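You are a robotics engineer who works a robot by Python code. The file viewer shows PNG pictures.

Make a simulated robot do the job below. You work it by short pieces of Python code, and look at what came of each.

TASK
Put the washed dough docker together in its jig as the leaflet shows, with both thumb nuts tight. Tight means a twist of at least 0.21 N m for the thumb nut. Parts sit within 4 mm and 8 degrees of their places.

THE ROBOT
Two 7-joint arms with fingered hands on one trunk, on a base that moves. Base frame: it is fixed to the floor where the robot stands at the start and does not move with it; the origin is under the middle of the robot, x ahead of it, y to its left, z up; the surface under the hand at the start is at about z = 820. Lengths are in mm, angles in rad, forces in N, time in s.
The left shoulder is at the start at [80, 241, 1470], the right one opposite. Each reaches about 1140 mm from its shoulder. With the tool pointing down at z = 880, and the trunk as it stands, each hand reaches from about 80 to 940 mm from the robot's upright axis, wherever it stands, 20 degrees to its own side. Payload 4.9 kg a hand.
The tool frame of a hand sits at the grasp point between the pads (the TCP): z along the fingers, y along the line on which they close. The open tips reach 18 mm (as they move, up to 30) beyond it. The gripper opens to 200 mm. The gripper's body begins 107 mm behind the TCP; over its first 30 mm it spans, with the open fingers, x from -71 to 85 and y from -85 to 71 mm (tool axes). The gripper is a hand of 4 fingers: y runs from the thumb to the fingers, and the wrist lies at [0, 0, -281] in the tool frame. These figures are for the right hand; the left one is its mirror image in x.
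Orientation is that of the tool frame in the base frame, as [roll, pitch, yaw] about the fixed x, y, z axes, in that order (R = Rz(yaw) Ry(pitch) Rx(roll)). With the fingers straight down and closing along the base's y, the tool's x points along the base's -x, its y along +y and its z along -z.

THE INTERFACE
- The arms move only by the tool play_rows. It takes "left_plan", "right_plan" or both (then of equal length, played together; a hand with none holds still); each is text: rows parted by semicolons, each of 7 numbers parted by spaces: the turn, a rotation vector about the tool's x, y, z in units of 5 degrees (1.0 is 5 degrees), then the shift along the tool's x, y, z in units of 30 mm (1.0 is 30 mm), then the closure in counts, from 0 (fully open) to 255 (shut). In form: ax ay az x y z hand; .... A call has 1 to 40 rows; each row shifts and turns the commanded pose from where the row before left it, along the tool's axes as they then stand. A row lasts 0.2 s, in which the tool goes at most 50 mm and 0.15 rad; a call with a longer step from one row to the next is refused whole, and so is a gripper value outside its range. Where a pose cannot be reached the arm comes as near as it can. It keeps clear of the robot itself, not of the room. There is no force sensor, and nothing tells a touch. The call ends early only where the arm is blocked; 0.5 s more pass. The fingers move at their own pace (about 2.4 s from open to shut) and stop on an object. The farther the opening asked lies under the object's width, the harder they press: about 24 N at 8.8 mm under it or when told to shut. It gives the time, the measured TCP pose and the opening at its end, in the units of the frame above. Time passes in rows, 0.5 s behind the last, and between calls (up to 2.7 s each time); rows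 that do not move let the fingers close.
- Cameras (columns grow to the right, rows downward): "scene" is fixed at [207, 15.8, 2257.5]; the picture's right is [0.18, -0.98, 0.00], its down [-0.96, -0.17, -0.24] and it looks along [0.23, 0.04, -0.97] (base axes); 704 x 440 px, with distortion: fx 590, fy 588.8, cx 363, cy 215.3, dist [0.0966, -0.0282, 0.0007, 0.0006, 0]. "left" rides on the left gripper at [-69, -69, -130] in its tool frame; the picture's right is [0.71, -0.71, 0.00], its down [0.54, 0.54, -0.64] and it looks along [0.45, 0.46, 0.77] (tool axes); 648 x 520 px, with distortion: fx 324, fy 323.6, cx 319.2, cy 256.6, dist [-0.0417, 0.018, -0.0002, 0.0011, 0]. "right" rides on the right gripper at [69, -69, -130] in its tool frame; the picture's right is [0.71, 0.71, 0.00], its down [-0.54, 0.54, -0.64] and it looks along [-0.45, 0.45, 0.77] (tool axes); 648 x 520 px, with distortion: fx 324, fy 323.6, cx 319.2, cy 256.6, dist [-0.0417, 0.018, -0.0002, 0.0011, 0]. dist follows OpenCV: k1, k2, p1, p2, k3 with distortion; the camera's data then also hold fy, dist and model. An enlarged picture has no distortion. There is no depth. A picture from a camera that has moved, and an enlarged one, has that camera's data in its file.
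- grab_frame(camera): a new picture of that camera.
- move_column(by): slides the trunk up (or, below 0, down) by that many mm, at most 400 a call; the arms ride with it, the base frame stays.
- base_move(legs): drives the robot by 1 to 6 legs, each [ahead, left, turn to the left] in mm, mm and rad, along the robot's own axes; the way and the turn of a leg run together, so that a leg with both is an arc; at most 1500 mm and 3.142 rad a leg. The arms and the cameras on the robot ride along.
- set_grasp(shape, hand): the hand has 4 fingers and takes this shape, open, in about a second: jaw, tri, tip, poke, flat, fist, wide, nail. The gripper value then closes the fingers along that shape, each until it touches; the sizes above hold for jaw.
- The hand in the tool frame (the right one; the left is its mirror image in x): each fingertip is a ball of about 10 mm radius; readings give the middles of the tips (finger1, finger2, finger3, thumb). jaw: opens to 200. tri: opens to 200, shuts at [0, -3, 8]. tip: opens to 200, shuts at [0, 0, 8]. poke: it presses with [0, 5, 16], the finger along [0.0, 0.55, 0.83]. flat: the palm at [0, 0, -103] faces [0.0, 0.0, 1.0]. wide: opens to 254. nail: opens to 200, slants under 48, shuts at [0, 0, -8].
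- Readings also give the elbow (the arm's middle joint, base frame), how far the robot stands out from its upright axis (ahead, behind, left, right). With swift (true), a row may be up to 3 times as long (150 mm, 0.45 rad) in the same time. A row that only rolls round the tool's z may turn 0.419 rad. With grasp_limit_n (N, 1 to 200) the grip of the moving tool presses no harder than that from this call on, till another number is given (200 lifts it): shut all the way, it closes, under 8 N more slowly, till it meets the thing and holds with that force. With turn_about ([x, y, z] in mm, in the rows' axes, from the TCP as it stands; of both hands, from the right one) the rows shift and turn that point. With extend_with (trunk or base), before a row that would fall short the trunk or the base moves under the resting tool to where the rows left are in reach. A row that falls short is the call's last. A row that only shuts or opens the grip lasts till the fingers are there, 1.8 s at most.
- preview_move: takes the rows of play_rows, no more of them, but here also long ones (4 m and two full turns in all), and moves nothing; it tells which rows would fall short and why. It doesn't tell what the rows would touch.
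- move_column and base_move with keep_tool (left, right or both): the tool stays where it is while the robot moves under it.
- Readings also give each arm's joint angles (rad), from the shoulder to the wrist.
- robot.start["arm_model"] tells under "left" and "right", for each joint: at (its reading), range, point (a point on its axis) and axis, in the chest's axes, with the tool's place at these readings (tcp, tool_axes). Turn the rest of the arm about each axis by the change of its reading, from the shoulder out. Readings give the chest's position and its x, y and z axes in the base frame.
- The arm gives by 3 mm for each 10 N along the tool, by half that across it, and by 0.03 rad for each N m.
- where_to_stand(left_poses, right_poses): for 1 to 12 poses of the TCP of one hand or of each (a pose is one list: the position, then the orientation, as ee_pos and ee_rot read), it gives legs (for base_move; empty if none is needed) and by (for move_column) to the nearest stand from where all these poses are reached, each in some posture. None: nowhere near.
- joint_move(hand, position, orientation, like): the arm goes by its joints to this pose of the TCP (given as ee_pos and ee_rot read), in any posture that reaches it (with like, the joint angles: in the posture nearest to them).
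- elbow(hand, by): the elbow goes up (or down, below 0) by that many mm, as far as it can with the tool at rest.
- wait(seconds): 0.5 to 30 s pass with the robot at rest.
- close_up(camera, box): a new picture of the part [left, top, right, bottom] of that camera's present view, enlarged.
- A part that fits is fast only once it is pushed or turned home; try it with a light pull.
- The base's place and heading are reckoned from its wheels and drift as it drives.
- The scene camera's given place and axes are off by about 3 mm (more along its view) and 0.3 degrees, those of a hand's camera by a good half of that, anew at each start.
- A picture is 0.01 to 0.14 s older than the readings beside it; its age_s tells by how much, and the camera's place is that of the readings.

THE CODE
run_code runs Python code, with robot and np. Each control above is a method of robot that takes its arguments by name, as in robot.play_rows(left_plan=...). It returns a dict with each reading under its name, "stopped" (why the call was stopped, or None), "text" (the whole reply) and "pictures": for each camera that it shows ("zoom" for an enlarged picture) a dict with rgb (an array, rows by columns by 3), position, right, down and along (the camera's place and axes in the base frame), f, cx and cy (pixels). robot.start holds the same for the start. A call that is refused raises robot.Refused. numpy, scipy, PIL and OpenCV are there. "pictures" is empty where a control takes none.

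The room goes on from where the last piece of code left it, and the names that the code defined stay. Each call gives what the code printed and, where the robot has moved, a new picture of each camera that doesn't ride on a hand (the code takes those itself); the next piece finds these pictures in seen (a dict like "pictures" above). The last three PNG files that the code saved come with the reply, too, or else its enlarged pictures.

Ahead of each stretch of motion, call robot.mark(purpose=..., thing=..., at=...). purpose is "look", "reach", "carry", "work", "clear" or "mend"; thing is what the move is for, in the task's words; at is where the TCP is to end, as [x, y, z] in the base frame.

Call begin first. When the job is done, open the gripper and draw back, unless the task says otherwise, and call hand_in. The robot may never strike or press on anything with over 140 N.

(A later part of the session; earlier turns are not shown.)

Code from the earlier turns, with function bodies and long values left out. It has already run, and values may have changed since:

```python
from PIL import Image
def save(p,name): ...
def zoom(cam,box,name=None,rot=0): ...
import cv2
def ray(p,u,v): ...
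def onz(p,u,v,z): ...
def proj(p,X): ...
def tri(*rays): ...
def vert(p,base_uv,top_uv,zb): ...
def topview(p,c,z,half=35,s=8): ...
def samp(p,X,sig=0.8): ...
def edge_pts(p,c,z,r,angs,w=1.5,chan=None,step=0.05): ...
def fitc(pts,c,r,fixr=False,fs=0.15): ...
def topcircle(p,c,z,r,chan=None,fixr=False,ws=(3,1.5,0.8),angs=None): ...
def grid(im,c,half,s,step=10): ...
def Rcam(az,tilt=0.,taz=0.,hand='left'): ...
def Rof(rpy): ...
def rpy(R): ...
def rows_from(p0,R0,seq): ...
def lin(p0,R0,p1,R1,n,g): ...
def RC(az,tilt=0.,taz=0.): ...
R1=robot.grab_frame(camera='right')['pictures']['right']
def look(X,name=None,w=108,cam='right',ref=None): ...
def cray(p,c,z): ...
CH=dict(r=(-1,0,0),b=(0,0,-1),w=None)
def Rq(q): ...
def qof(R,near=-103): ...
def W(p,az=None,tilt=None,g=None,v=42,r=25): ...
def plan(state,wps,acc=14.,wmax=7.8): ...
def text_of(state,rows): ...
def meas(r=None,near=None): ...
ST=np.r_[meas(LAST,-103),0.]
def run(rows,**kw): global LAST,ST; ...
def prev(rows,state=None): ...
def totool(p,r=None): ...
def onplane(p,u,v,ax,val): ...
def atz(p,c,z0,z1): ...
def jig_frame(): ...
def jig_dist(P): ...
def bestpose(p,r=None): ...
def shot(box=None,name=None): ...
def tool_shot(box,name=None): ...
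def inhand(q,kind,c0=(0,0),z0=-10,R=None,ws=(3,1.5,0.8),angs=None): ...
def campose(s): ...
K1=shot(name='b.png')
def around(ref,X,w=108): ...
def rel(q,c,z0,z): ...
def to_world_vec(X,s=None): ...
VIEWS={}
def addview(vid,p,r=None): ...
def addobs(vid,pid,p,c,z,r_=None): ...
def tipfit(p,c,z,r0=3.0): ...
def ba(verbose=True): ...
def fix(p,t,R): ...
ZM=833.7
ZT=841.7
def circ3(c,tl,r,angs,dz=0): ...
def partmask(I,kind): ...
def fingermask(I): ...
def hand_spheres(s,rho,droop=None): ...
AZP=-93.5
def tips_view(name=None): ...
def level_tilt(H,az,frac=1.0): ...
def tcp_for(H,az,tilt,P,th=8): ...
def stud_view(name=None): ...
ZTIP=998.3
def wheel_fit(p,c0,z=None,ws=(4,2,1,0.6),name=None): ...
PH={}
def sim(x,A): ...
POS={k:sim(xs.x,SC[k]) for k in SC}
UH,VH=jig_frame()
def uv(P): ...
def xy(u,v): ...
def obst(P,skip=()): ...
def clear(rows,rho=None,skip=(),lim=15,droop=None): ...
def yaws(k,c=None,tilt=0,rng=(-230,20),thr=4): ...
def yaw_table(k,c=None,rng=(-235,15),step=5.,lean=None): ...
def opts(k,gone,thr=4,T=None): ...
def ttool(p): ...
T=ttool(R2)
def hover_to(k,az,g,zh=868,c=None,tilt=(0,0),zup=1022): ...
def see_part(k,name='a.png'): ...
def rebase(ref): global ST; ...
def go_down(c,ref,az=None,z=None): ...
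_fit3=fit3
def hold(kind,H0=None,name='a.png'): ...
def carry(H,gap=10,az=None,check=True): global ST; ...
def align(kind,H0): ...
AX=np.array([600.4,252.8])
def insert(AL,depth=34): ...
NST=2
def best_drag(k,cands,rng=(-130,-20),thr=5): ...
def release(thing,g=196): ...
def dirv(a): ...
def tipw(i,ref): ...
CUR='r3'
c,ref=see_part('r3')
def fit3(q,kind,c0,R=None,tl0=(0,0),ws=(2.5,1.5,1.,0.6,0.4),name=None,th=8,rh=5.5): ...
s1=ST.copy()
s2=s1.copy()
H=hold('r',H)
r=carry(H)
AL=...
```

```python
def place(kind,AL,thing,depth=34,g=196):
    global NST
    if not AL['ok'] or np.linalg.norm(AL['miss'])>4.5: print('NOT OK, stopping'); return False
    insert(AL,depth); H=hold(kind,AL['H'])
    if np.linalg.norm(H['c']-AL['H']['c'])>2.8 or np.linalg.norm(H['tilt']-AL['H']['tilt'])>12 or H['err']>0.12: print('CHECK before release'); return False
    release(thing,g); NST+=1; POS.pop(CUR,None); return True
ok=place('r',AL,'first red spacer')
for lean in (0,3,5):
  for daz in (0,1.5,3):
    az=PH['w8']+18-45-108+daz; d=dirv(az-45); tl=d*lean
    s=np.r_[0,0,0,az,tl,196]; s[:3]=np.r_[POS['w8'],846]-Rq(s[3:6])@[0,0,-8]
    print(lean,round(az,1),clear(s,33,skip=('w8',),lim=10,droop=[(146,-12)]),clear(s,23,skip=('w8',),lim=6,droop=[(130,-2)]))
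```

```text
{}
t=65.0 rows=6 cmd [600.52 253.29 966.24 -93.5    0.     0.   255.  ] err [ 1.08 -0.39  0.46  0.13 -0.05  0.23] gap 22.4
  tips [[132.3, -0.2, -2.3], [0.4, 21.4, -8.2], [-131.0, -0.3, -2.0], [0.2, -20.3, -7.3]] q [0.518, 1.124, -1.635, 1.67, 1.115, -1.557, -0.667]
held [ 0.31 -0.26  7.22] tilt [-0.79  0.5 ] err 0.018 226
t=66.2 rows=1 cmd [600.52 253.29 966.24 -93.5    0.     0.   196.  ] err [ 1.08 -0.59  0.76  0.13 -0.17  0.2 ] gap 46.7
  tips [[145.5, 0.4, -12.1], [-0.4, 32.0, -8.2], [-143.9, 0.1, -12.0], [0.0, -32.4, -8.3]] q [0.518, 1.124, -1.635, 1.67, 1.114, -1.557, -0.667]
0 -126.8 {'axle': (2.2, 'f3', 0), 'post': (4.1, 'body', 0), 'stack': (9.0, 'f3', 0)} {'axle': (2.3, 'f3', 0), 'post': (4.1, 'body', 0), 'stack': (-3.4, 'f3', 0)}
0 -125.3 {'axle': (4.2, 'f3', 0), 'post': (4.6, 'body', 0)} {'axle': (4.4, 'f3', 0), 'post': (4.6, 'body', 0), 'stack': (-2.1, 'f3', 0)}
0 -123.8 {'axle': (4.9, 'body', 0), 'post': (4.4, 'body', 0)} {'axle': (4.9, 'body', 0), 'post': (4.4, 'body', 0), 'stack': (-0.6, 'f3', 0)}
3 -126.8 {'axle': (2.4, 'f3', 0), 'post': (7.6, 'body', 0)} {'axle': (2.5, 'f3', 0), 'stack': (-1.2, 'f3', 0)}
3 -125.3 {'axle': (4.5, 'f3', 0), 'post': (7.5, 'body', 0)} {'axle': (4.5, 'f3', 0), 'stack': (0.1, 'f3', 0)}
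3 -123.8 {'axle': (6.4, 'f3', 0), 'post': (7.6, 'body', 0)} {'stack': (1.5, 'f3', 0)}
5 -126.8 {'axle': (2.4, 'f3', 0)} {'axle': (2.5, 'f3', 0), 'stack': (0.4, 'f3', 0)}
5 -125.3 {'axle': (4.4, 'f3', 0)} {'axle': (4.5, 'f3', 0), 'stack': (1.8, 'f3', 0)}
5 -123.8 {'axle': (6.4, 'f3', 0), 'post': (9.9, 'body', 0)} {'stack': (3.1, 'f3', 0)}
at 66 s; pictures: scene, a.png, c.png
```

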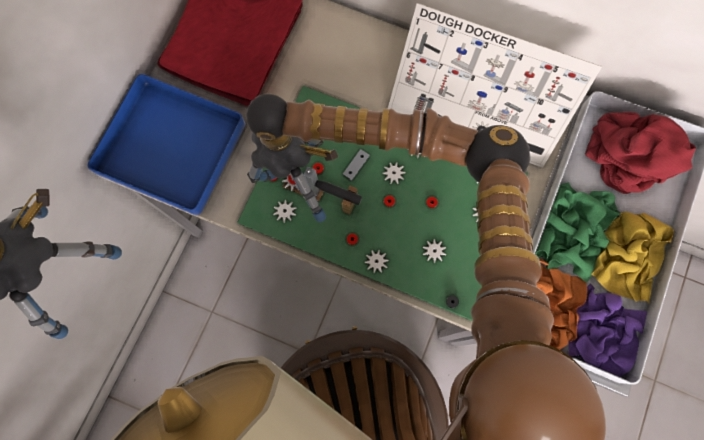

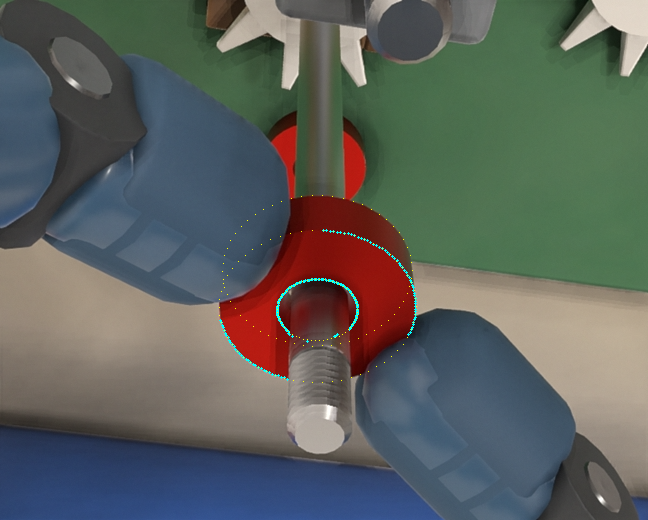

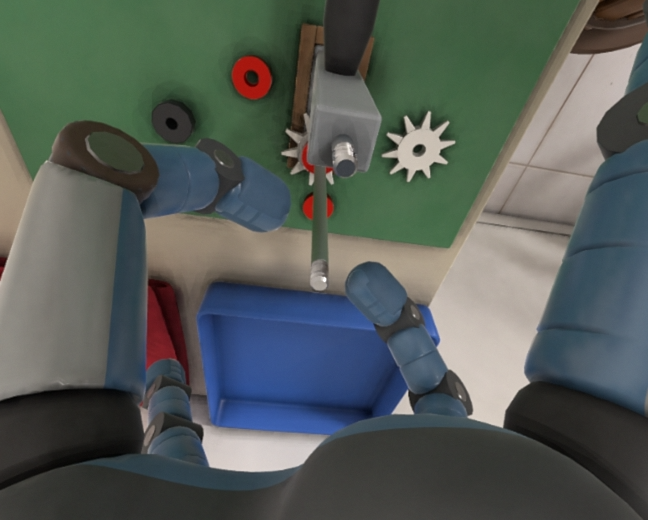

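```python
CUR='w8'; az=-122.5; tl=dirv(az-45)*1.5
robot.mark(purpose='reach',thing='second spiked wheel',at=np.r_[POS['w8'],839].tolist())
c0=POS['w8']
rows=plan(ST,[W(np.r_[ST[:2],1032],v=28,r=16),W(np.r_[c0-12*VH-4*UH,1030],az=-117,tilt=tl,v=32,r=35),W(np.r_[c0-8*VH-2*UH,930],az=-119,v=26),W(np.r_[c0-1.5*VH,866],az=az,v=16)],acc=9)
print(len(rows),clear(rows,33,lim=12),prev(rows))
r=run(rows)
c,ref=see_part('w8'); save(ref,'b.png')
```

```text
15 {'axle': (8.6, 'f3', 14), 'post': (7.8, 'body', 14)} every row is in reach
t=69.6 rows=15 cmd [ 519.    262.45  866.   -122.5    -1.46   -0.32  196.  ] err [-0.3  -0.25 -0.3   0.31 -0.13  0.11] gap 46.8
  tips [[144.3, -0.1, -12.1], [0.7, 32.7, -8.2], [-144.3, 0.1, -13.2], [-0.1, -32.1, -8.5]] q [0.497, 0.944, -1.742, 1.684, 0.894, -1.499, -0.065]
w8 spikes [521.58 262.93] hole [521.48 262.67] phase 8.5 was [520.46 262.13] 8.2
tcp [518.9  262.86 865.1 ] offset [ 2.57 -0.19]
at 70 s; pictures: scene, a.png, b.png
```

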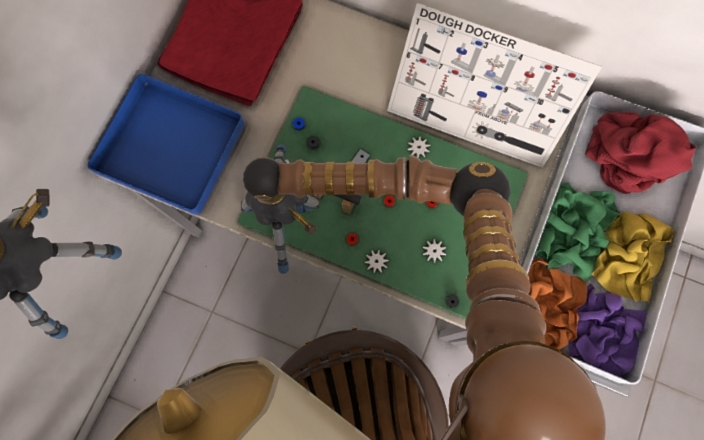

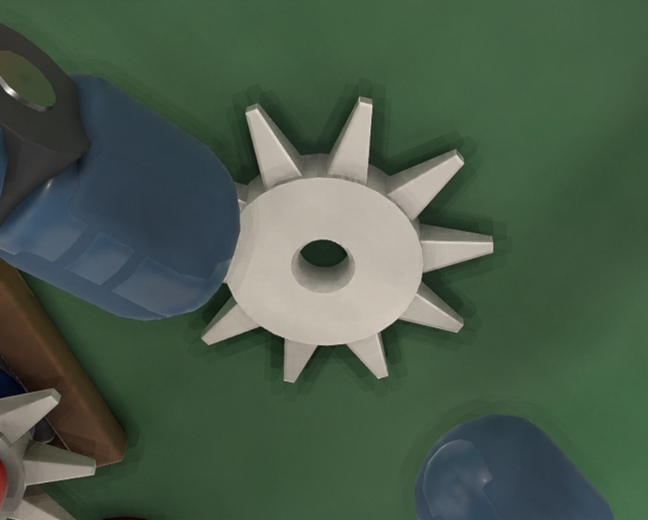

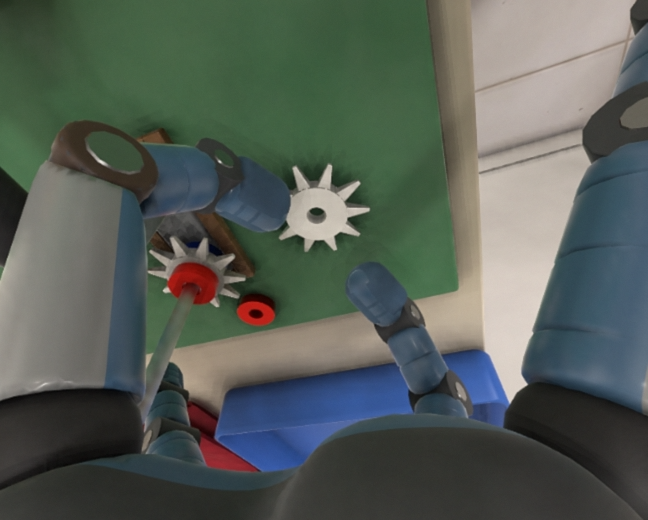

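```python
POS['w8']=c
r=go_down(c-0.3*VH,ref,az=-124.0,z=838.8)
H=hold('w',dict(c=np.array([0,0,3.]),tilt=np.zeros(2)),'b.png')
def shut_wheel(H,zrel=2.8):
    s1=ST.copy(); d=to_world_vec([H['c'][0]-0.4,H['c'][1],0])
    s1[2]+=np.clip(H['c'][2]-zrel,-2,2)
    if np.linalg.norm(d[:2])>0.8: s1[:2]+=d[:2]*0.8
    s2=s1.copy(); s2[6]=255
    rows=[s1]+[s2+np.r_[0,0,dz,0,0,0,0] for dz in (0,0.1,0.3,0.6,0.9,1.0,1.0)]
    return run(rows,grasp_limit_n=5)
if H['err']<0.1 and np.linalg.norm(H['c'][:2])<3:
    shut_wheel(H); H=hold('w',H)
```

```text
t=70.6 rows=4 cmd [ 521.19  262.74  838.8  -124.     -1.46   -0.32  196.  ] err [-0.39 -0.14  0.8   0.04  0.01  0.01] gap 46.8
  tips [[144.3, -0.1, -12.1], [0.7, 32.7, -8.2], [-144.3, 0.1, -13.2], [-0.1, -32.1, -8.5]] q [0.494, 0.913, -1.751, 1.634, 0.869, -1.463, -0.065]
held [ 0.85 -0.46  2.34] tilt [0.03 1.54] err 0.038 343
t=73.0 rows=8 cmd [ 521.19  262.74  839.34 -124.     -1.46   -0.32  255.  ] err [ 1.51  0.16  1.66 -0.02 -0.17  0.04] gap 27.9
  tips [[129.0, 0.0, 0.2], [-0.4, 23.0, -8.7], [-122.0, -0.9, 2.6], [-0.1, -24.2, -8.5]] q [0.492, 0.913, -1.745, 1.632, 0.869, -1.464, -0.066]
held [ 1.36 -0.79  1.59] tilt [-0.28 -0.1 ] err 0.038 295
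at 73 s; pictures: scene, b.png, a.png
```

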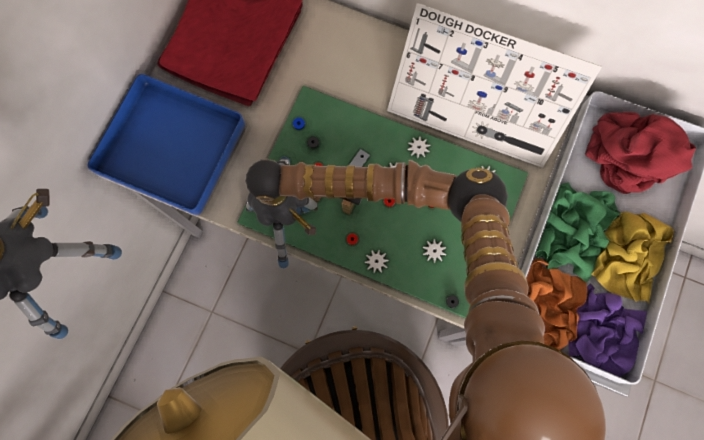

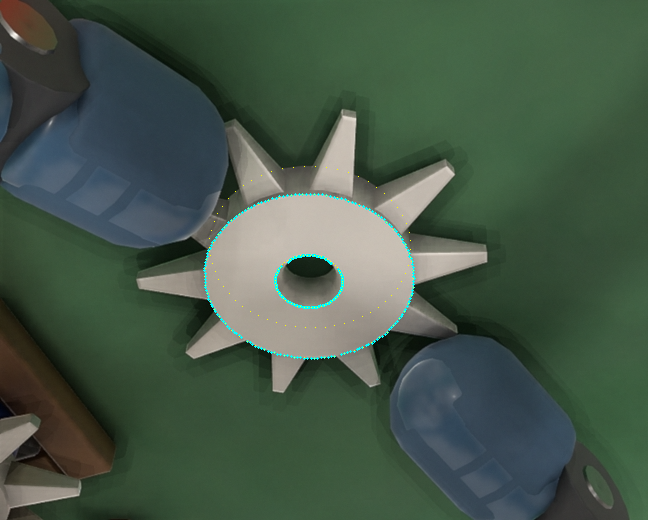

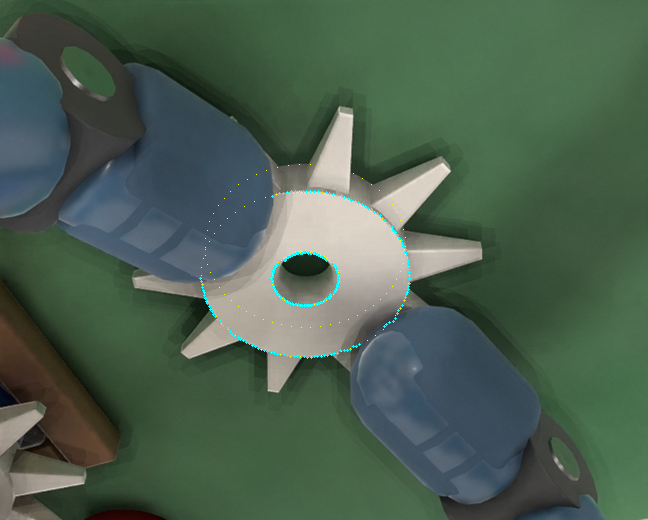

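```python
robot.mark(purpose='carry',thing='second spiked wheel onto the axle',at=[600,252.7,973])
r=run([ST+np.r_[-0.12*dz*VH,dz,0.12*dz,0,0,0] for dz in (3,9,17)])
H=hold('w',H)
if H['c'][2]>-1.5 and H['err']<0.1:
    ST[:3]=H['t']; p=ST[:3].copy(); tg=tcp_for(H,AZP,(0,0),np.r_[AX,ZTIP+10])
    rows=plan(ST,[W(np.r_[p[:2]-5*VH,900],az=-118,v=22,r=10),W(np.r_[p[:2]-5*VH,1042],az=-113,v=34,r=30),W(np.r_[tg[:2],1038],az=AZP,tilt=(0,0),v=30,r=14),W(tg,v=10)],acc=10)
    cl=clear(rows,23,skip=(CUR,),lim=10,droop=[(130,-2),(120,4)]); print(len(rows),cl,prev(rows))
    r=run(rows); AL=align('w',H)
```

```text
t=74.1 rows=3 cmd [ 519.19  263.18  856.34 -121.96   -1.46   -0.32  255.  ] err [-0.29  2.22  1.56 -0.29 -0.09 -0.06] gap 27.9
  tips [[128.0, -0.2, 1.3], [-0.4, 23.0, -8.7], [-120.4, 0.1, 2.5], [-0.1, -24.2, -8.5]] q [0.489, 0.93, -1.735, 1.663, 0.885, -1.491, -0.079]
held [ 1.36 -0.78  1.56] tilt [-0.2  -0.12] err 0.038 297
12 {'axle': (9.7, 'body', 0), 'post': (9.5, 'body', 0)} every row is in reach
t=77.0 rows=12 cmd [ 598.83  252.5  1014.74  -93.5     0.      0.    255.  ] err [-0.33 -1.5   1.46 -0.21 -0.22  0.08] gap 27.9
  tips [[128.0, -0.2, 1.3], [-0.4, 23.0, -8.7], [-120.4, 0.1, 2.5], [-0.1, -24.2, -8.5]] q [0.527, 1.182, -1.597, 1.735, 1.176, -1.607, -0.627]
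held [ 1.4  -0.75  1.46] tilt [-0.11 -0.75] err 0.037 283
stud [589.82 202.29] 2.98 underside [ 600.64  251.99 1009.05] miss [-0.43 -1.07] off level deg 0.9 tcp err [ 0.15 -0.91  0.85]
at 77 s; pictures: scene, b.png, a.png
```

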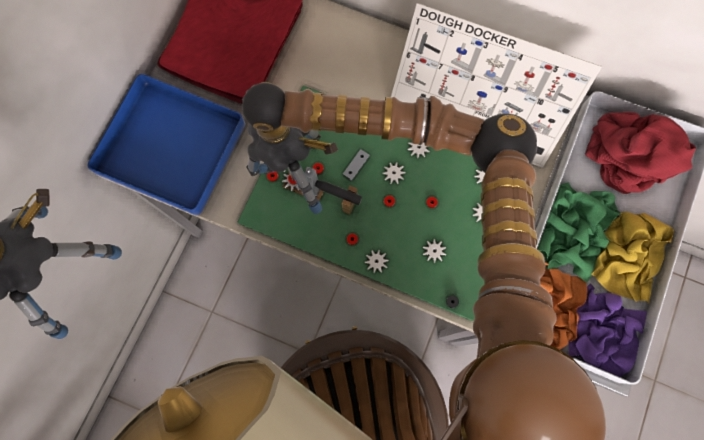

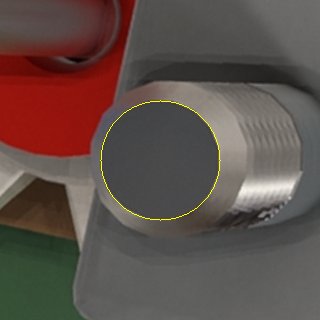

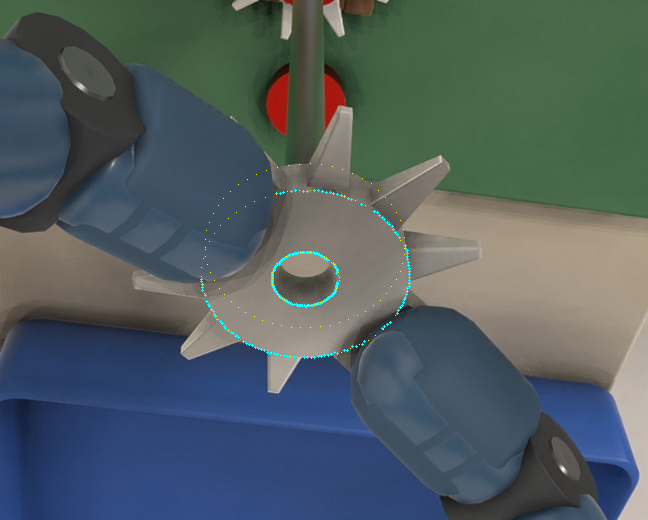

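```python
ok=place('w',AL,'second spiked wheel')
print('NST',NST)
for o in best_drag('r1',[(u,v) for u in (-68,-58,-45) for v in (-55,-62,-70,-78,-86,62,70,78)],rng=(-190,0))[:8]: print('r1',o)
for o in best_drag('r2',[(u,v) for u in (25,39,50,60) for v in (88,94,100,106,112)],rng=(-190,0))[:8]: print('r2',o)
```

```text
{}
t=78.8 rows=7 cmd [599.26 253.56 969.99 -93.5    0.     0.   255.  ] err [-1.56 -0.96  1.21 -0.21 -0.22  0.08] gap 27.8
  tips [[128.0, -0.2, 1.3], [-0.4, 23.0, -8.7], [-120.4, 0.1, 2.5], [-0.1, -24.2, -8.5]] q [0.524, 1.131, -1.637, 1.684, 1.121, -1.559, -0.653]
held [ 1.39 -0.78  1.54] tilt [-0.22 -1.23] err 0.04 247
t=80.3 rows=1 cmd [599.26 253.56 969.99 -93.5    0.     0.   196.  ] err [-1.56 -1.06  1.31 -0.21 -0.31  0.  ] gap 46.6
  tips [[145.6, 0.6, -13.1], [-0.1, 32.6, -8.7], [-145.4, -0.6, -12.5], [-0.4, -32.5, -7.9]] q [0.524, 1.131, -1.637, 1.684, 1.119, -1.559, -0.653]
NST 4
r1 (47.0, (-68, -55), (-165.0, 7.1, 'tray'))
r1 (53.0, (-58, -62), (-140.0, 9.1, 'axle'))
r1 (54.0, (-68, -62), (-165.0, 7.1, 'tray'))
r1 (61.0, (-58, -70), (-135.0, 12.5, 'stack'))
r1 (62.0, (-68, -70), (-130.0, 5.7, 'stack'))
r1 (63.0, (-45, -70), (-130.0, 7.5, 'axle'))
r1 (69.0, (-58, -78), (-130.0, 14.3, 'stack'))
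r1 (70.0, (-68, -78), (-125.0, 8.0, 'stack'))
r2 (42.0, (50, 94), (-25.0, 6.4, 'r1'))
r2 (48.0, (50, 100), (-30.0, 9.5, 'handle'))
r2 (51.0, (60, 100), (-30.0, 9.5, 'handle'))
r2 (52.0, (39, 106), (-30.0, 7.8, 'n1'))
r2 (53.0, (50, 106), (-35.0, 11.2, 'pl'))
r2 (56.0, (60, 106), (-35.0, 12.6, 'handle'))
r2 (58.0, (39, 112), (-35.0, 12.5, 'pl'))
r2 (59.0, (50, 112), (-40.0, 11.1, 'pl'))
at 80 s; pictures: scene, a.png, c.png
```

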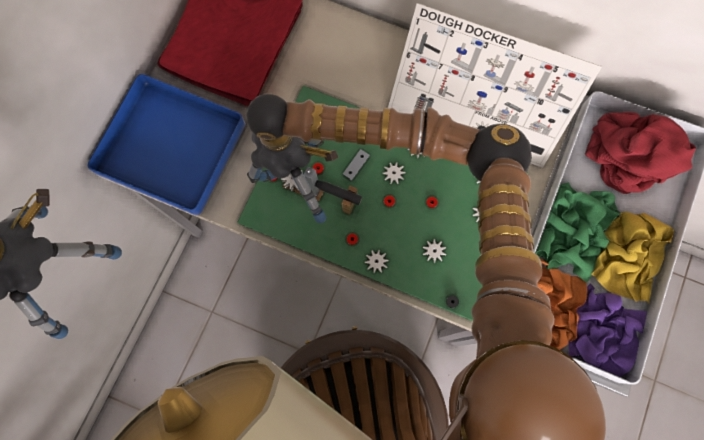

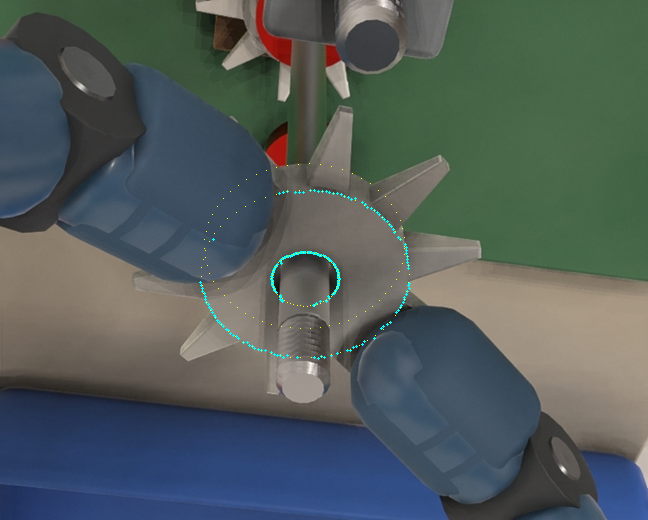

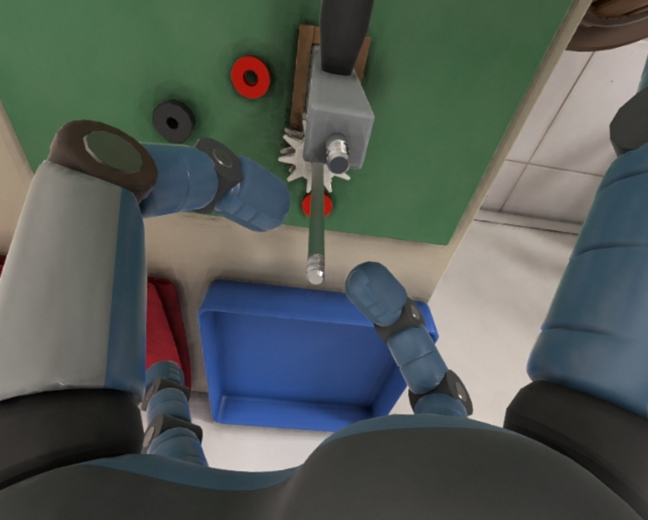

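```python
ref=shot(); pt=shot([190,250,352,380],'a.png')
K1f=fix(K1,K1['t'],K1['R']); R1f=fix(R1,*VIEWS['V1'])
print('bottom',uv(onz(ref,260,284,831)),uv(onz(K1f,440,257,831)),uv(onz(R1f,400,236,831)))
for z in (850,860,870,880): print(z,uv(onz(ref,260,316,z))[0],uv(onz(K1f,440,281,z))[0],uv(onz(R1f,400,251,z))[0])
Image.fromarray(np.hstack([cv2.resize(np.asarray(K1['rgb'])[230:330,320:440].astype(np.uint8),None,fx=5,fy=5),cv2.resize(np.asarray(R1['rgb'])[210:310,310:430].astype(np.uint8),None,fx=5,fy=5)])).save('b.png')
```

```text
bottom (np.float64(-177.7012850527925), np.float64(41.22072023376391)) (np.float64(-182.26181606118644), np.float64(-45.42947080076481)) (np.float64(-179.52816463345815), np.float64(-35.90754957055237))
850 -211.97727325455892 -209.62667455453027 -200.41066899237308
860 -199.59823782172154 -199.22205986393575 -192.1017372679122
870 -187.21920238888413 -188.81744517334124 -183.79280554345135
880 -174.8401669560468 -178.41283048274673 -175.48387381899045
at 80 s; pictures: a.png, b.png
```

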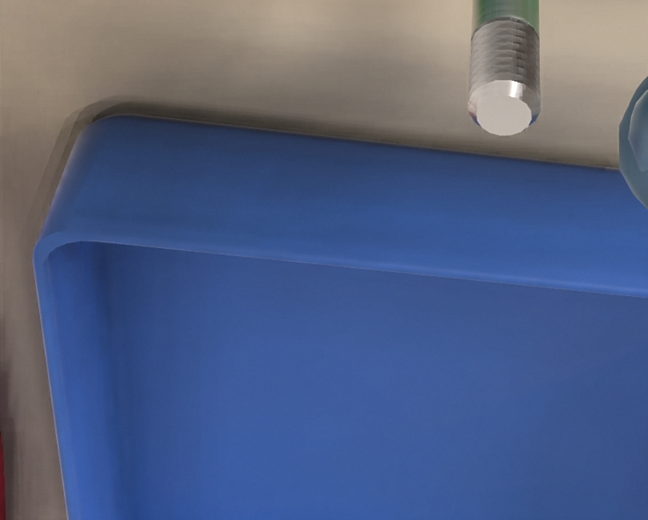

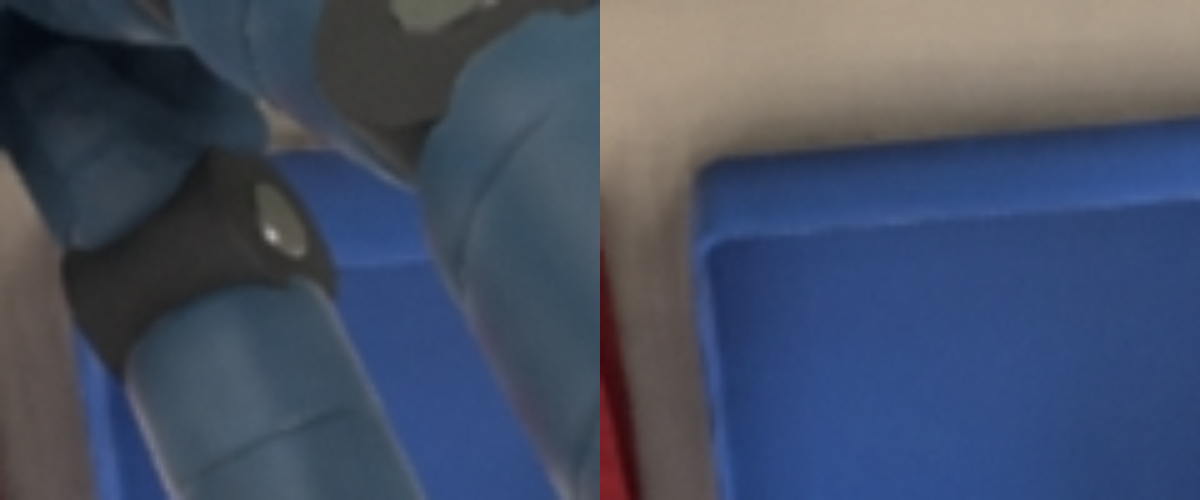

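```python
_obst=obst
def obst(P,skip=()):
    D=_obst(P,skip); U,Vv=uv(P); Z=P[:,2]
    def box(u0,u1,v0,v1,z0,z1): return np.linalg.norm(np.maximum(np.stack([abs(U-(u0+u1)/2)-(u1-u0)/2,abs(Vv-(v0+v1)/2)-(v1-v0)/2,abs(Z-(z0+z1)/2)-(z1-z0)/2],1),0),axis=1)
    D['tray']=np.minimum.reduce([box(-182,-169,-178,108,ZM,882),box(-480,-169,92,108,ZM,882),box(-480,-169,-178,-160,ZM,882)])
    return D
def drag_pose(P,az,rho,lean,finger=-1,zc=849.0):
    tl=dirv(az-45)*lean; R=Rq((az,*tl))
    return np.r_[np.r_[P,zc]-R@[0,finger*rho,8],az,tl,255*(1-(rho-10)/100)]
def drag_search(k,dest,azs,rhos,leans,finger=-1):
    out=[]
    for az in azs:
        for rho in rhos:
            for lean in leans:
                S=np.array([drag_pose(POS[k]+(dest-POS[k])*f,az,rho,lean,finger) for f in (0,.5,1)])
                cl=clear(S,rho,skip=(k,),lim=30); m=min([(v[0],o) for o,v in cl.items()]+[(30,'')])
                out.append((m[0],az,rho,lean,m[1]))
    return sorted(out,reverse=True)
for o in drag_search('r1',xy(-58,-80),(-95,-85,-75,-65,-57,-50),(55,65,75,85),(0,3,6))[:12]: print(o)
```

```text
(14.5, -85, 85, 0, 'stack')
(13.6, -75, 85, 3, 'tray')
(13.6, -85, 85, 3, 'stack')
(12.6, -75, 85, 6, 'stack')
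(12.5, -85, 85, 6, 'stack')
(11.7, -85, 75, 0, 'tray')
(11.6, -75, 75, 3, 'tray')
(11.0, -75, 85, 0, 'tray')
(10.7, -85, 75, 3, 'stack')
(10.5, -75, 75, 6, 'stack')
(9.5, -85, 75, 6, 'stack')
(8.9, -75, 75, 0, 'tray')
at 80 s; pictures: none, as the robot has not moved
```

```python
CUR='r1'; azd,RHO,lean=-80,80,2
sp=drag_pose(POS['r1'],azd,RHO,lean); print(sp)
robot.mark(purpose='reach',thing='red spacer beside the axle',at=sp[:3].tolist())
rows=plan(ST,[W(np.r_[ST[:2],1036],v=28,r=16),W(np.r_[sp[:2],1036],az=azd,tilt=sp[4:6],g=130,v=30,r=35),W(np.r_[sp[:2],970],g=sp[6],v=26),W(sp[:3]+[0,0,17],v=22)],acc=9)
print(len(rows),clear(rows,lim=14),prev(rows))
r=run(rows)
c,ref=see_part('r1'); save(ref,'b.png'); print('thumb',tipw(3,ref))
```

```text
[538.69 356.99 857.   -80.    -1.15  -1.64  76.5 ]
15 {} every row is in reach
t=83.8 rows=15 cmd [538.69 356.99 874.   -80.    -1.15  -1.64  76.5 ] err [ 1.91 -0.99 -0.7  -0.02 -0.08 -0.16] gap 139.6
  tips [[145.6, 0.6, -13.1], [-0.3, 80.0, 7.5], [-145.6, 0.1, -13.2], [0.1, -80.0, 8.4]] q [0.253, 1.052, -1.686, 1.424, 1.037, -1.368, -0.819]
r1 [605.9 311.5] 13.53 0.046 was [604.39 311.34]
tcp [539.84 357.1  872.67] offset [ 66.07 -45.6 ]
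thumb [605.47 311.37 864.28]
at 84 s; pictures: scene, a.png, b.png
```

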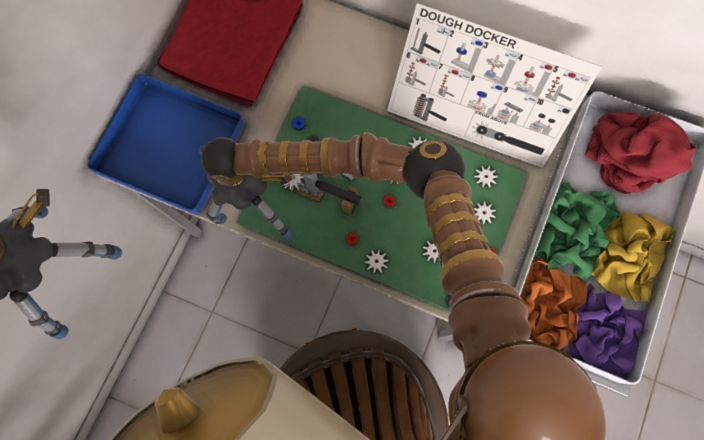

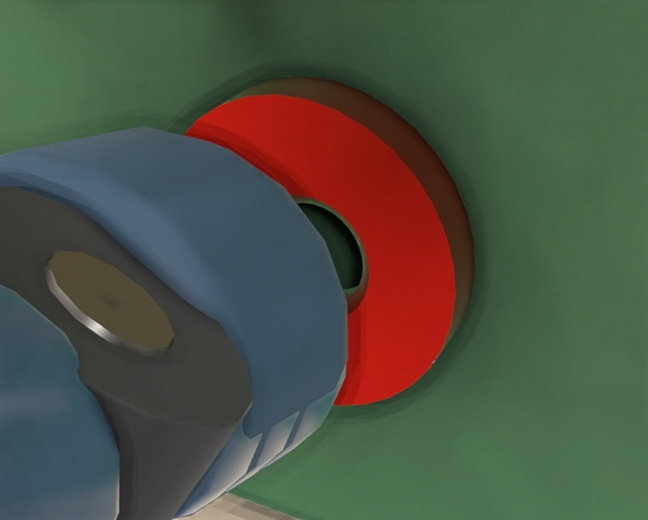

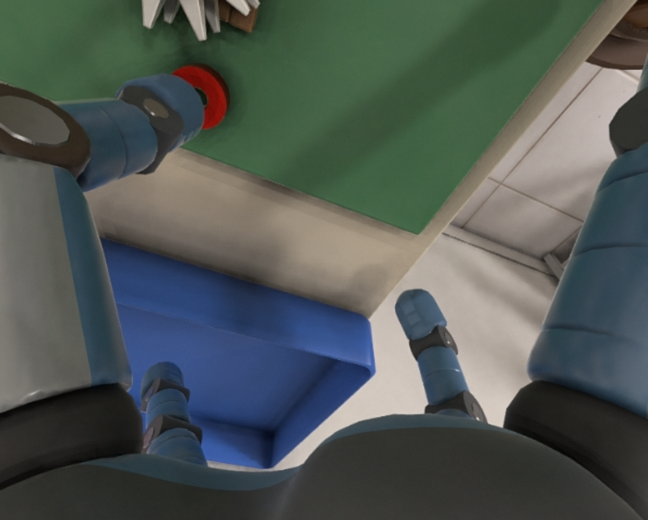

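```python
def drag(k,c,ref,dest,finger=3,lag=6,zc=848.0):
    rebase(ref); tp=tipw(finger,ref); e=(dest-c)/np.linalg.norm(dest-c)
    p1=ST[:3]+np.r_[c,zc]-tp
    r1_=plan(ST,[W(p1+[0,0,7],v=8,r=3),W(p1,v=4)])
    r2_=plan(r1_[-1],[W(p1+np.r_[dest-c+lag*e,0],v=11)],acc=6)
    robot.mark(purpose='work',thing='slide the red spacer clear of the frame' if k[0]=='r' else 'slide the wheel to where the hand has room',at=r2_[-1][:3].tolist())
    run(np.vstack([r1_,r2_]))
    ref=shot(name='b.png'); print('tip',tipw(finger,ref),uv(tipw(finger,ref)))
    return ref
def see_under_tip(k,dest,ref):
    p=shot(around(ref,np.r_[dest,ZT+6],w=160)); o=ref['position']; a0=np.degrees(np.arctan2(*(o[:2]-dest)[::-1]))
    c,r_,e=topcircle(p,dest,ZT,13.5,CH['r'],ws=(6,4,2,1,.6),fixr=True,angs=np.radians(np.linspace(a0-75,a0+45,60))); print(c,e,uv(c))
    t=topview(p,c,ZT,25,10); cv2.circle(t,(250,250),135,(255,255,0),1); Image.fromarray(t).save('a.png'); return c
dest=xy(-58,-74)
ref=drag('r1',c,ref,dest)
c=see_under_tip('r1',dest,ref)
```

```text
t=86.4 rows=11 cmd [469.14 372.38 856.39 -80.    -1.15  -1.64  76.5 ] err [-1.44  0.12  1.01 -0.14 -0.21 -0.14] gap 140.6
  tips [[145.6, 0.6, -13.1], [-0.3, 80.0, 7.5], [-145.6, 0.1, -13.2], [0.1, -78.3, 8.2]] q [0.188, 1.009, -1.705, 1.477, 0.981, -1.381, -0.689]
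tip [532.14 327.93 848.24] (np.float64(-58.64239617905618), np.float64(-82.85568610240298))
[538.8  326.94] 0.08369887418274402 (np.float64(-59.11753097471642), np.float64(-76.13316578875525))
at 86 s; pictures: scene, b.png, a.png
```

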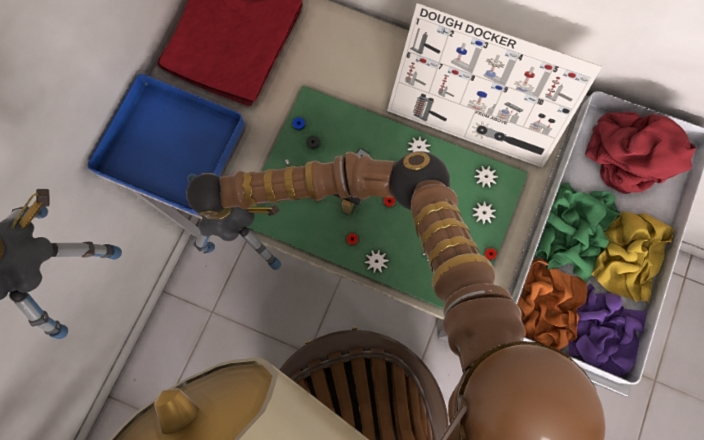

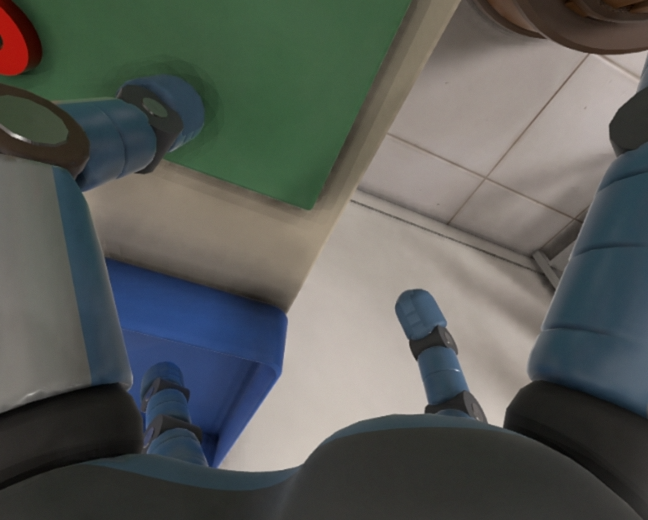

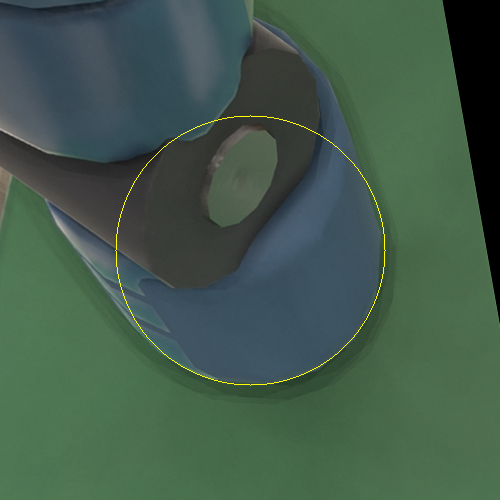

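```python
p=shot([0,0,108,87]); X=onz(ref,2,30,ZT); print(X)
c,r_,e=topcircle(p,POS['r1'],ZT,13.5,CH['r'],ws=(6,4,2,1,.6),fixr=True,angs=np.radians(np.linspace(120,260,60))); print(c,e,uv(c))
t=topview(p,c,ZT,25,10); cv2.circle(t,(250,250),135,(255,255,0),1); Image.fromarray(t).save('a.png')
zoom('scene',[230,140,342,210],'b.png')
for o in drag_search('r1',xy(-58,-82),(-75,-70,-65,-60,-55,-50),(50,55,60),(0,2,4,6))[:12]: print(o)
```

```text
[597.92 309.52 841.7 ]
[604.72 311.83] 0.0050473508791473165 (np.float64(-58.57248656278669), np.float64(-8.510969216460545))
(6.7, -75, 60, 4, 'axle')
(3.3, -75, 60, 6, 'post')
(3.2, -75, 60, 2, 'axle')
(3.2, -75, 55, 4, 'axle')
(1.9, -70, 60, 4, 'axle')
(0.0, -75, 50, 4, 'axle')
(-0.3, -75, 55, 6, 'post')
(-0.4, -75, 55, 2, 'axle')
(-0.6, -75, 60, 0, 'axle')
(-1.0, -70, 60, 6, 'post')
(-1.4, -70, 60, 2, 'axle')
(-1.4, -70, 55, 4, 'axle')
at 86 s; pictures: a.png, b.png
```

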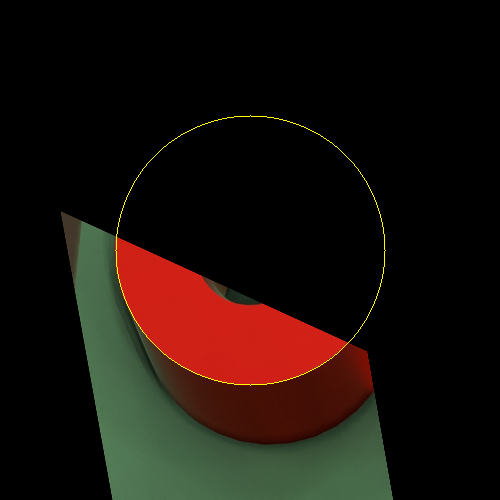

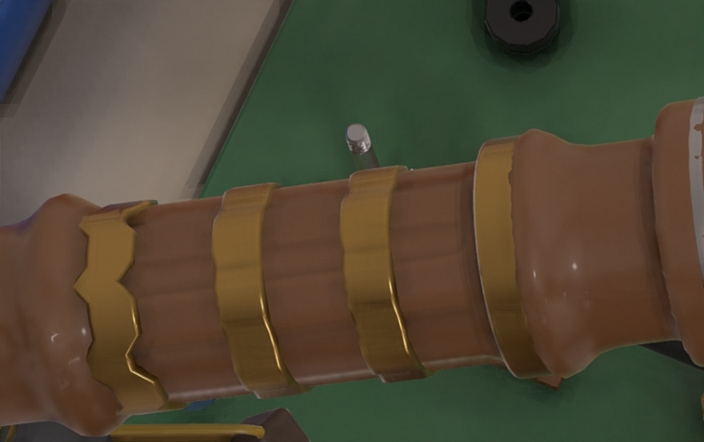

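```python
POS['r1']=np.array([605.3,311.6])
rebase(ref); tp=tipw(3,ref)
p1=ST[:3]+np.r_[POS['r1'],845.5]-tp
robot.mark(purpose='mend',thing='red spacer beside the axle, which the thumb slid off',at=p1.tolist())
rows=plan(ST,[W(ST[:3]+[10,-2,12],v=16,r=10),W(p1+[0,0,15],v=18,r=8),W(p1,v=4)],acc=8)
print(clear(rows,80,skip=('r1',),lim=12))
r=run(rows)
ref=shot(name='b.png'); print('tip',tipw(3,ref),ref['t']-ST[:3])
p=shot(around(ref,np.r_[POS['r1'],ZT+4],w=160),'a.png')
print(topcircle(p,POS['r1'],ZT,13.5,CH['r'],ws=(4,2,1,.6),fixr=True,angs=np.radians(np.linspace(-200,-70,60))))
print('joint2 rho80',onplane(T,153,108,0,10),'rho54',onplane(T,209,150,0,10))
```

```text
{'tray': (11.4, 'f3', 8)}
t=88.7 rows=9 cmd [541.13 356.5  853.56 -80.    -1.15  -1.64  76.5 ] err [ 1.17 -0.5   2.34 -0.21 -0.88  0.41] gap 140.7
  tips [[145.6, 0.6, -13.1], [-0.3, 80.0, 7.5], [-145.6, 0.1, -13.2], [0.1, -78.3, 8.2]] q [0.237, 1.042, -1.696, 1.389, 1.019, -1.353, -0.822]
tip [606.45 310.72 849.2 ] [ 1.1  -0.76  2.5 ]
(array([605.73, 310.55]), 13.5, np.float64(0.0007033801564730879))
joint2 rho80 [ 10.   -84.89 -19.21] rho54 [ 10.   -64.46 -17.72]
at 89 s; pictures: scene, b.png, a.png
```

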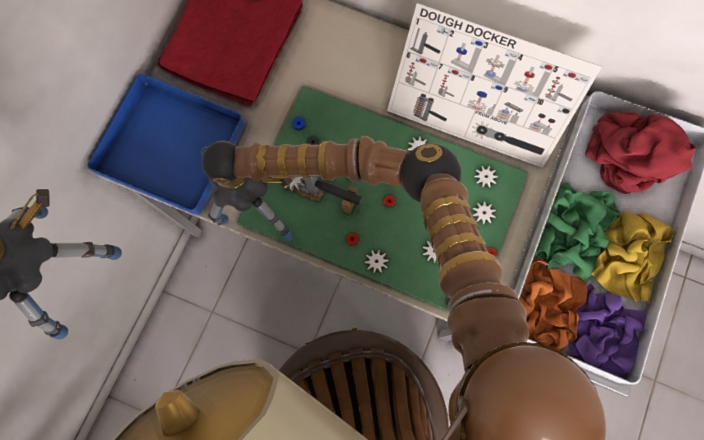

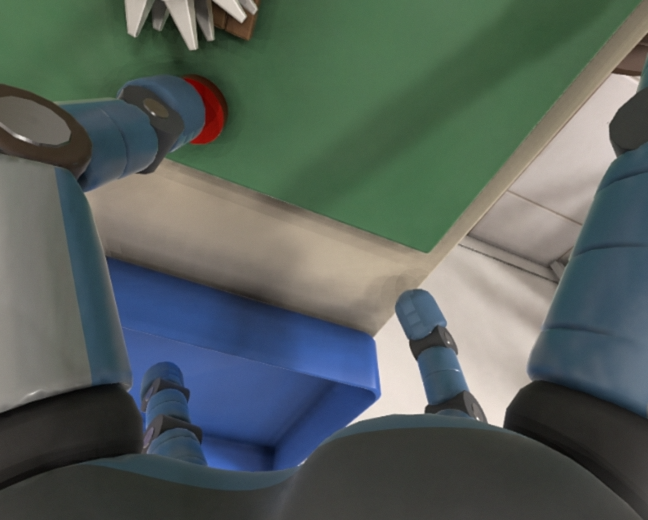

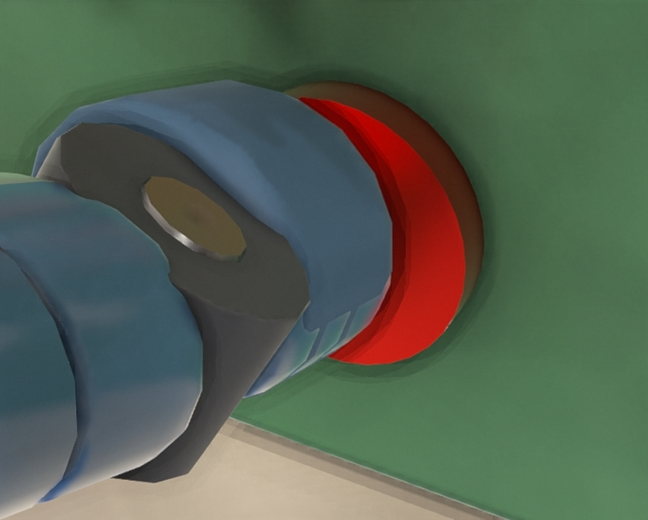

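```python
p0_=ST[:3].copy(); dd=-20*VH-1.5*UH
robot.mark(purpose='work',thing='slide the red spacer clear of the axle',at=(p0_+np.r_[-78*VH,0]).tolist())
r=run(plan(ST,[W(p0_+np.r_[dd,0],v=6)],acc=6))
ref=shot(name='b.png'); tp=tipw(3,ref); print('tip',tp,ref['t']-ST[:3])
p=shot(around(ref,np.r_[tp[:2]+5*VH,ZT+4],w=170),'a.png')
c,_,e=topcircle(p,tp[:2]+8*VH,ZT,13.5,CH['r'],ws=(7,4,2,1,.6),fixr=True,angs=np.radians(np.linspace(-150,-30,60))); print(c,e,uv(c),uv(tp))
t=topview(p,c,ZT,25,10); cv2.circle(t,(250,250),135,(255,255,0),1); Image.fromarray(t).save('c.png')
```

```text
t=90.0 rows=4 cmd [521.93 362.28 853.56 -80.    -1.15  -1.64  76.5 ] err [ 1.87 -1.58  2.94 -0.21 -0.95  0.31] gap 141.5
  tips [[145.6, 0.6, -13.1], [-0.3, 80.0, 7.5], [-145.6, 0.1, -13.2], [-0.2, -82.7, 8.0]] q [0.223, 1.033, -1.696, 1.412, 1.004, -1.365, -0.787]
tip [591.82 313.69 849.4 ] [ 1.91 -1.27  2.39]
[599.75 312.69] 0.07643116015057227 (np.float64(-58.34386144126805), np.float64(-13.549968290669282)) (np.float64(-57.60979038568238), np.float64(-21.50730233893838))
at 90 s; pictures: scene, b.png, a.png, c.png
```

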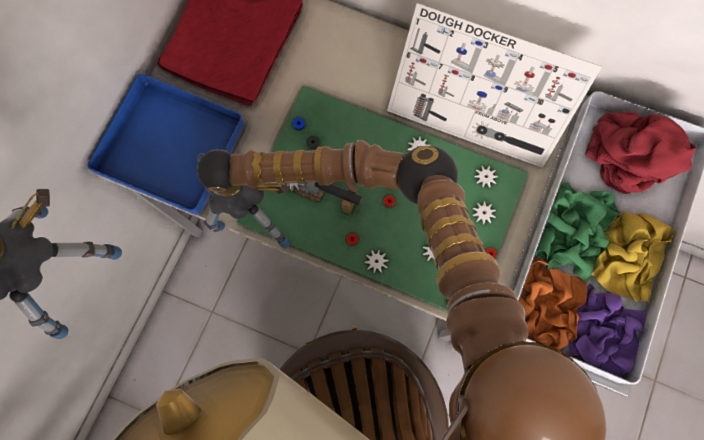

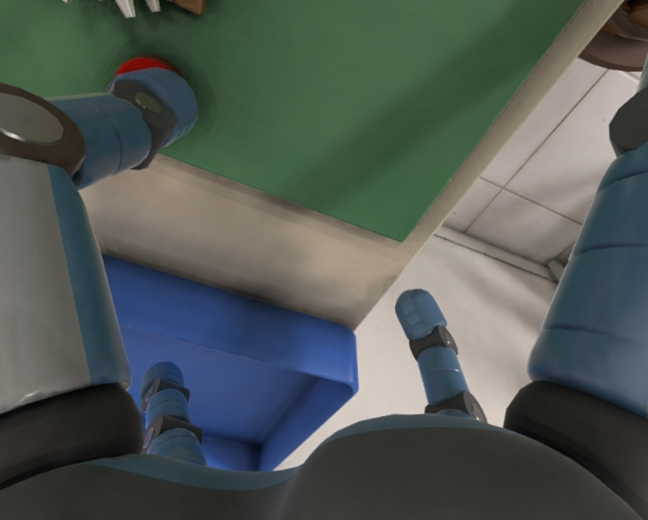

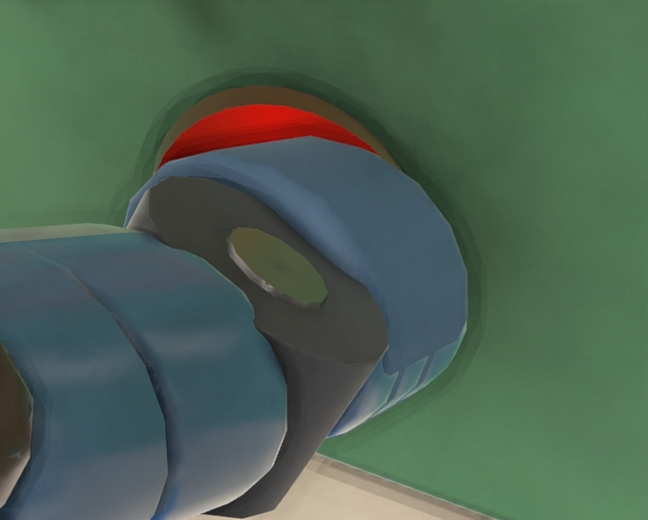

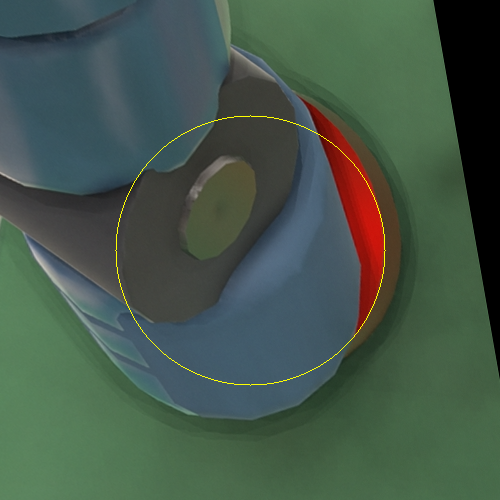

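```python
p0_=ST[:3].copy(); dd=-61*VH-0.5*UH
r=run(plan(ST,[W(p0_+np.r_[dd,0],v=9)],acc=5))
ref=shot(name='b.png'); tp=tipw(3,ref); print('tip',tp,ref['t']-ST[:3])
p=shot(around(ref,np.r_[tp[:2]+5*VH,ZT+4],w=170),'a.png')
c,_,e=topcircle(p,tp[:2]+8*VH,ZT,13.5,CH['r'],ws=(3,2,1,.6),fixr=True,angs=np.radians(np.linspace(-130,-30,60))); print(c,e,uv(c),uv(tp))
print(opts('r1',set(),5,yaw_table('r1',c,rng=(-170,-100),step=4.)))
```

```text
t=92.5 rows=8 cmd [462.47 375.92 853.56 -80.    -1.15  -1.64  76.5 ] err [ 0.53 -0.52  1.54 -0.02 -0.24 -0.19] gap 140.4
  tips [[145.6, 0.6, -13.1], [-0.3, 80.0, 7.5], [-145.6, 0.1, -13.2], [0.5, -78.9, 8.1]] q [0.178, 1.011, -1.707, 1.473, 0.983, -1.375, -0.681]
tip [528.35 330.05 847.06] [ 1.38 -0.4   1.52]
[533.68 329.67] 0.07198384942936631 (np.float64(-60.67483483118994), np.float64(-81.71947095888416)) (np.float64(-59.89887102716453), np.float64(-87.01582307817948))
[(-122.0, 8.3, 'stack'), (-126.0, 12.9, 'stack'), (-130.0, 17.6, 'stack'), (-134.0, 21.4, 'tray'), (-138.0, 20.4, 'tray'), (-142.0, 19.7, 'tray'), (-146.0, 19.4, 'tray'), (-150.0, 16.4, 'stack'), (-154.0, 9.8, 'stack')]
at 93 s; pictures: scene, b.png, a.png
```

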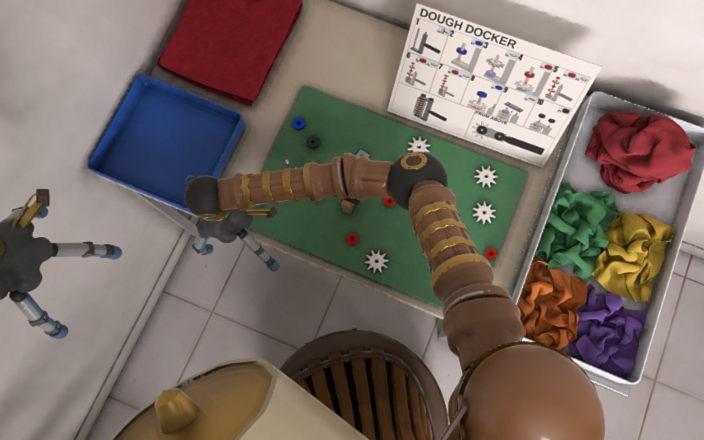

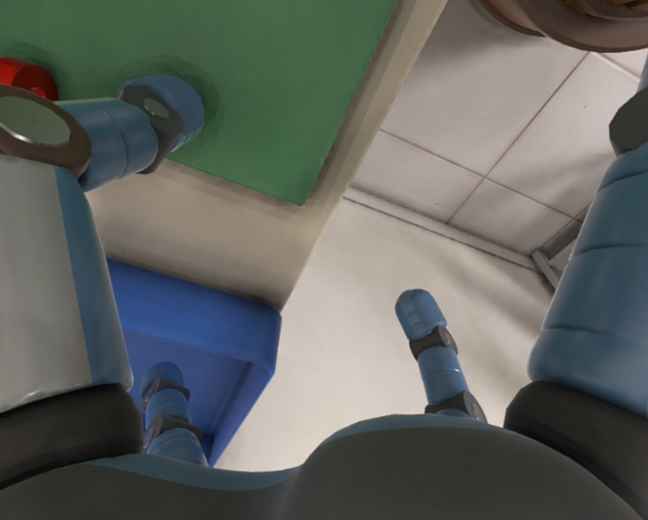

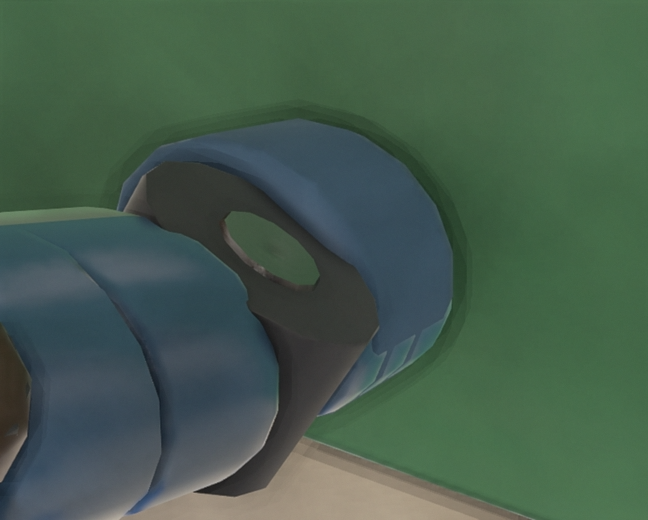

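```python
p=shot([0,20,108,107],'a.png'); 
Image.fromarray(grid(topview(p,(595,318),ZT,30,10),(595,318),30,10,10)).save('b.png')
c,r_,e=topcircle(p,(598,318),ZT,13.5,CH['r'],ws=(6,4,2,1,.6),fixr=True,angs=np.radians(np.linspace(170,280,60))); print(c,e,uv(c))
```

```text
[597.41 311.41] 0.1382805899564934 (np.float64(-56.59113902991058), np.float64(-15.554599614910687))
at 93 s; pictures: a.png, b.png
```

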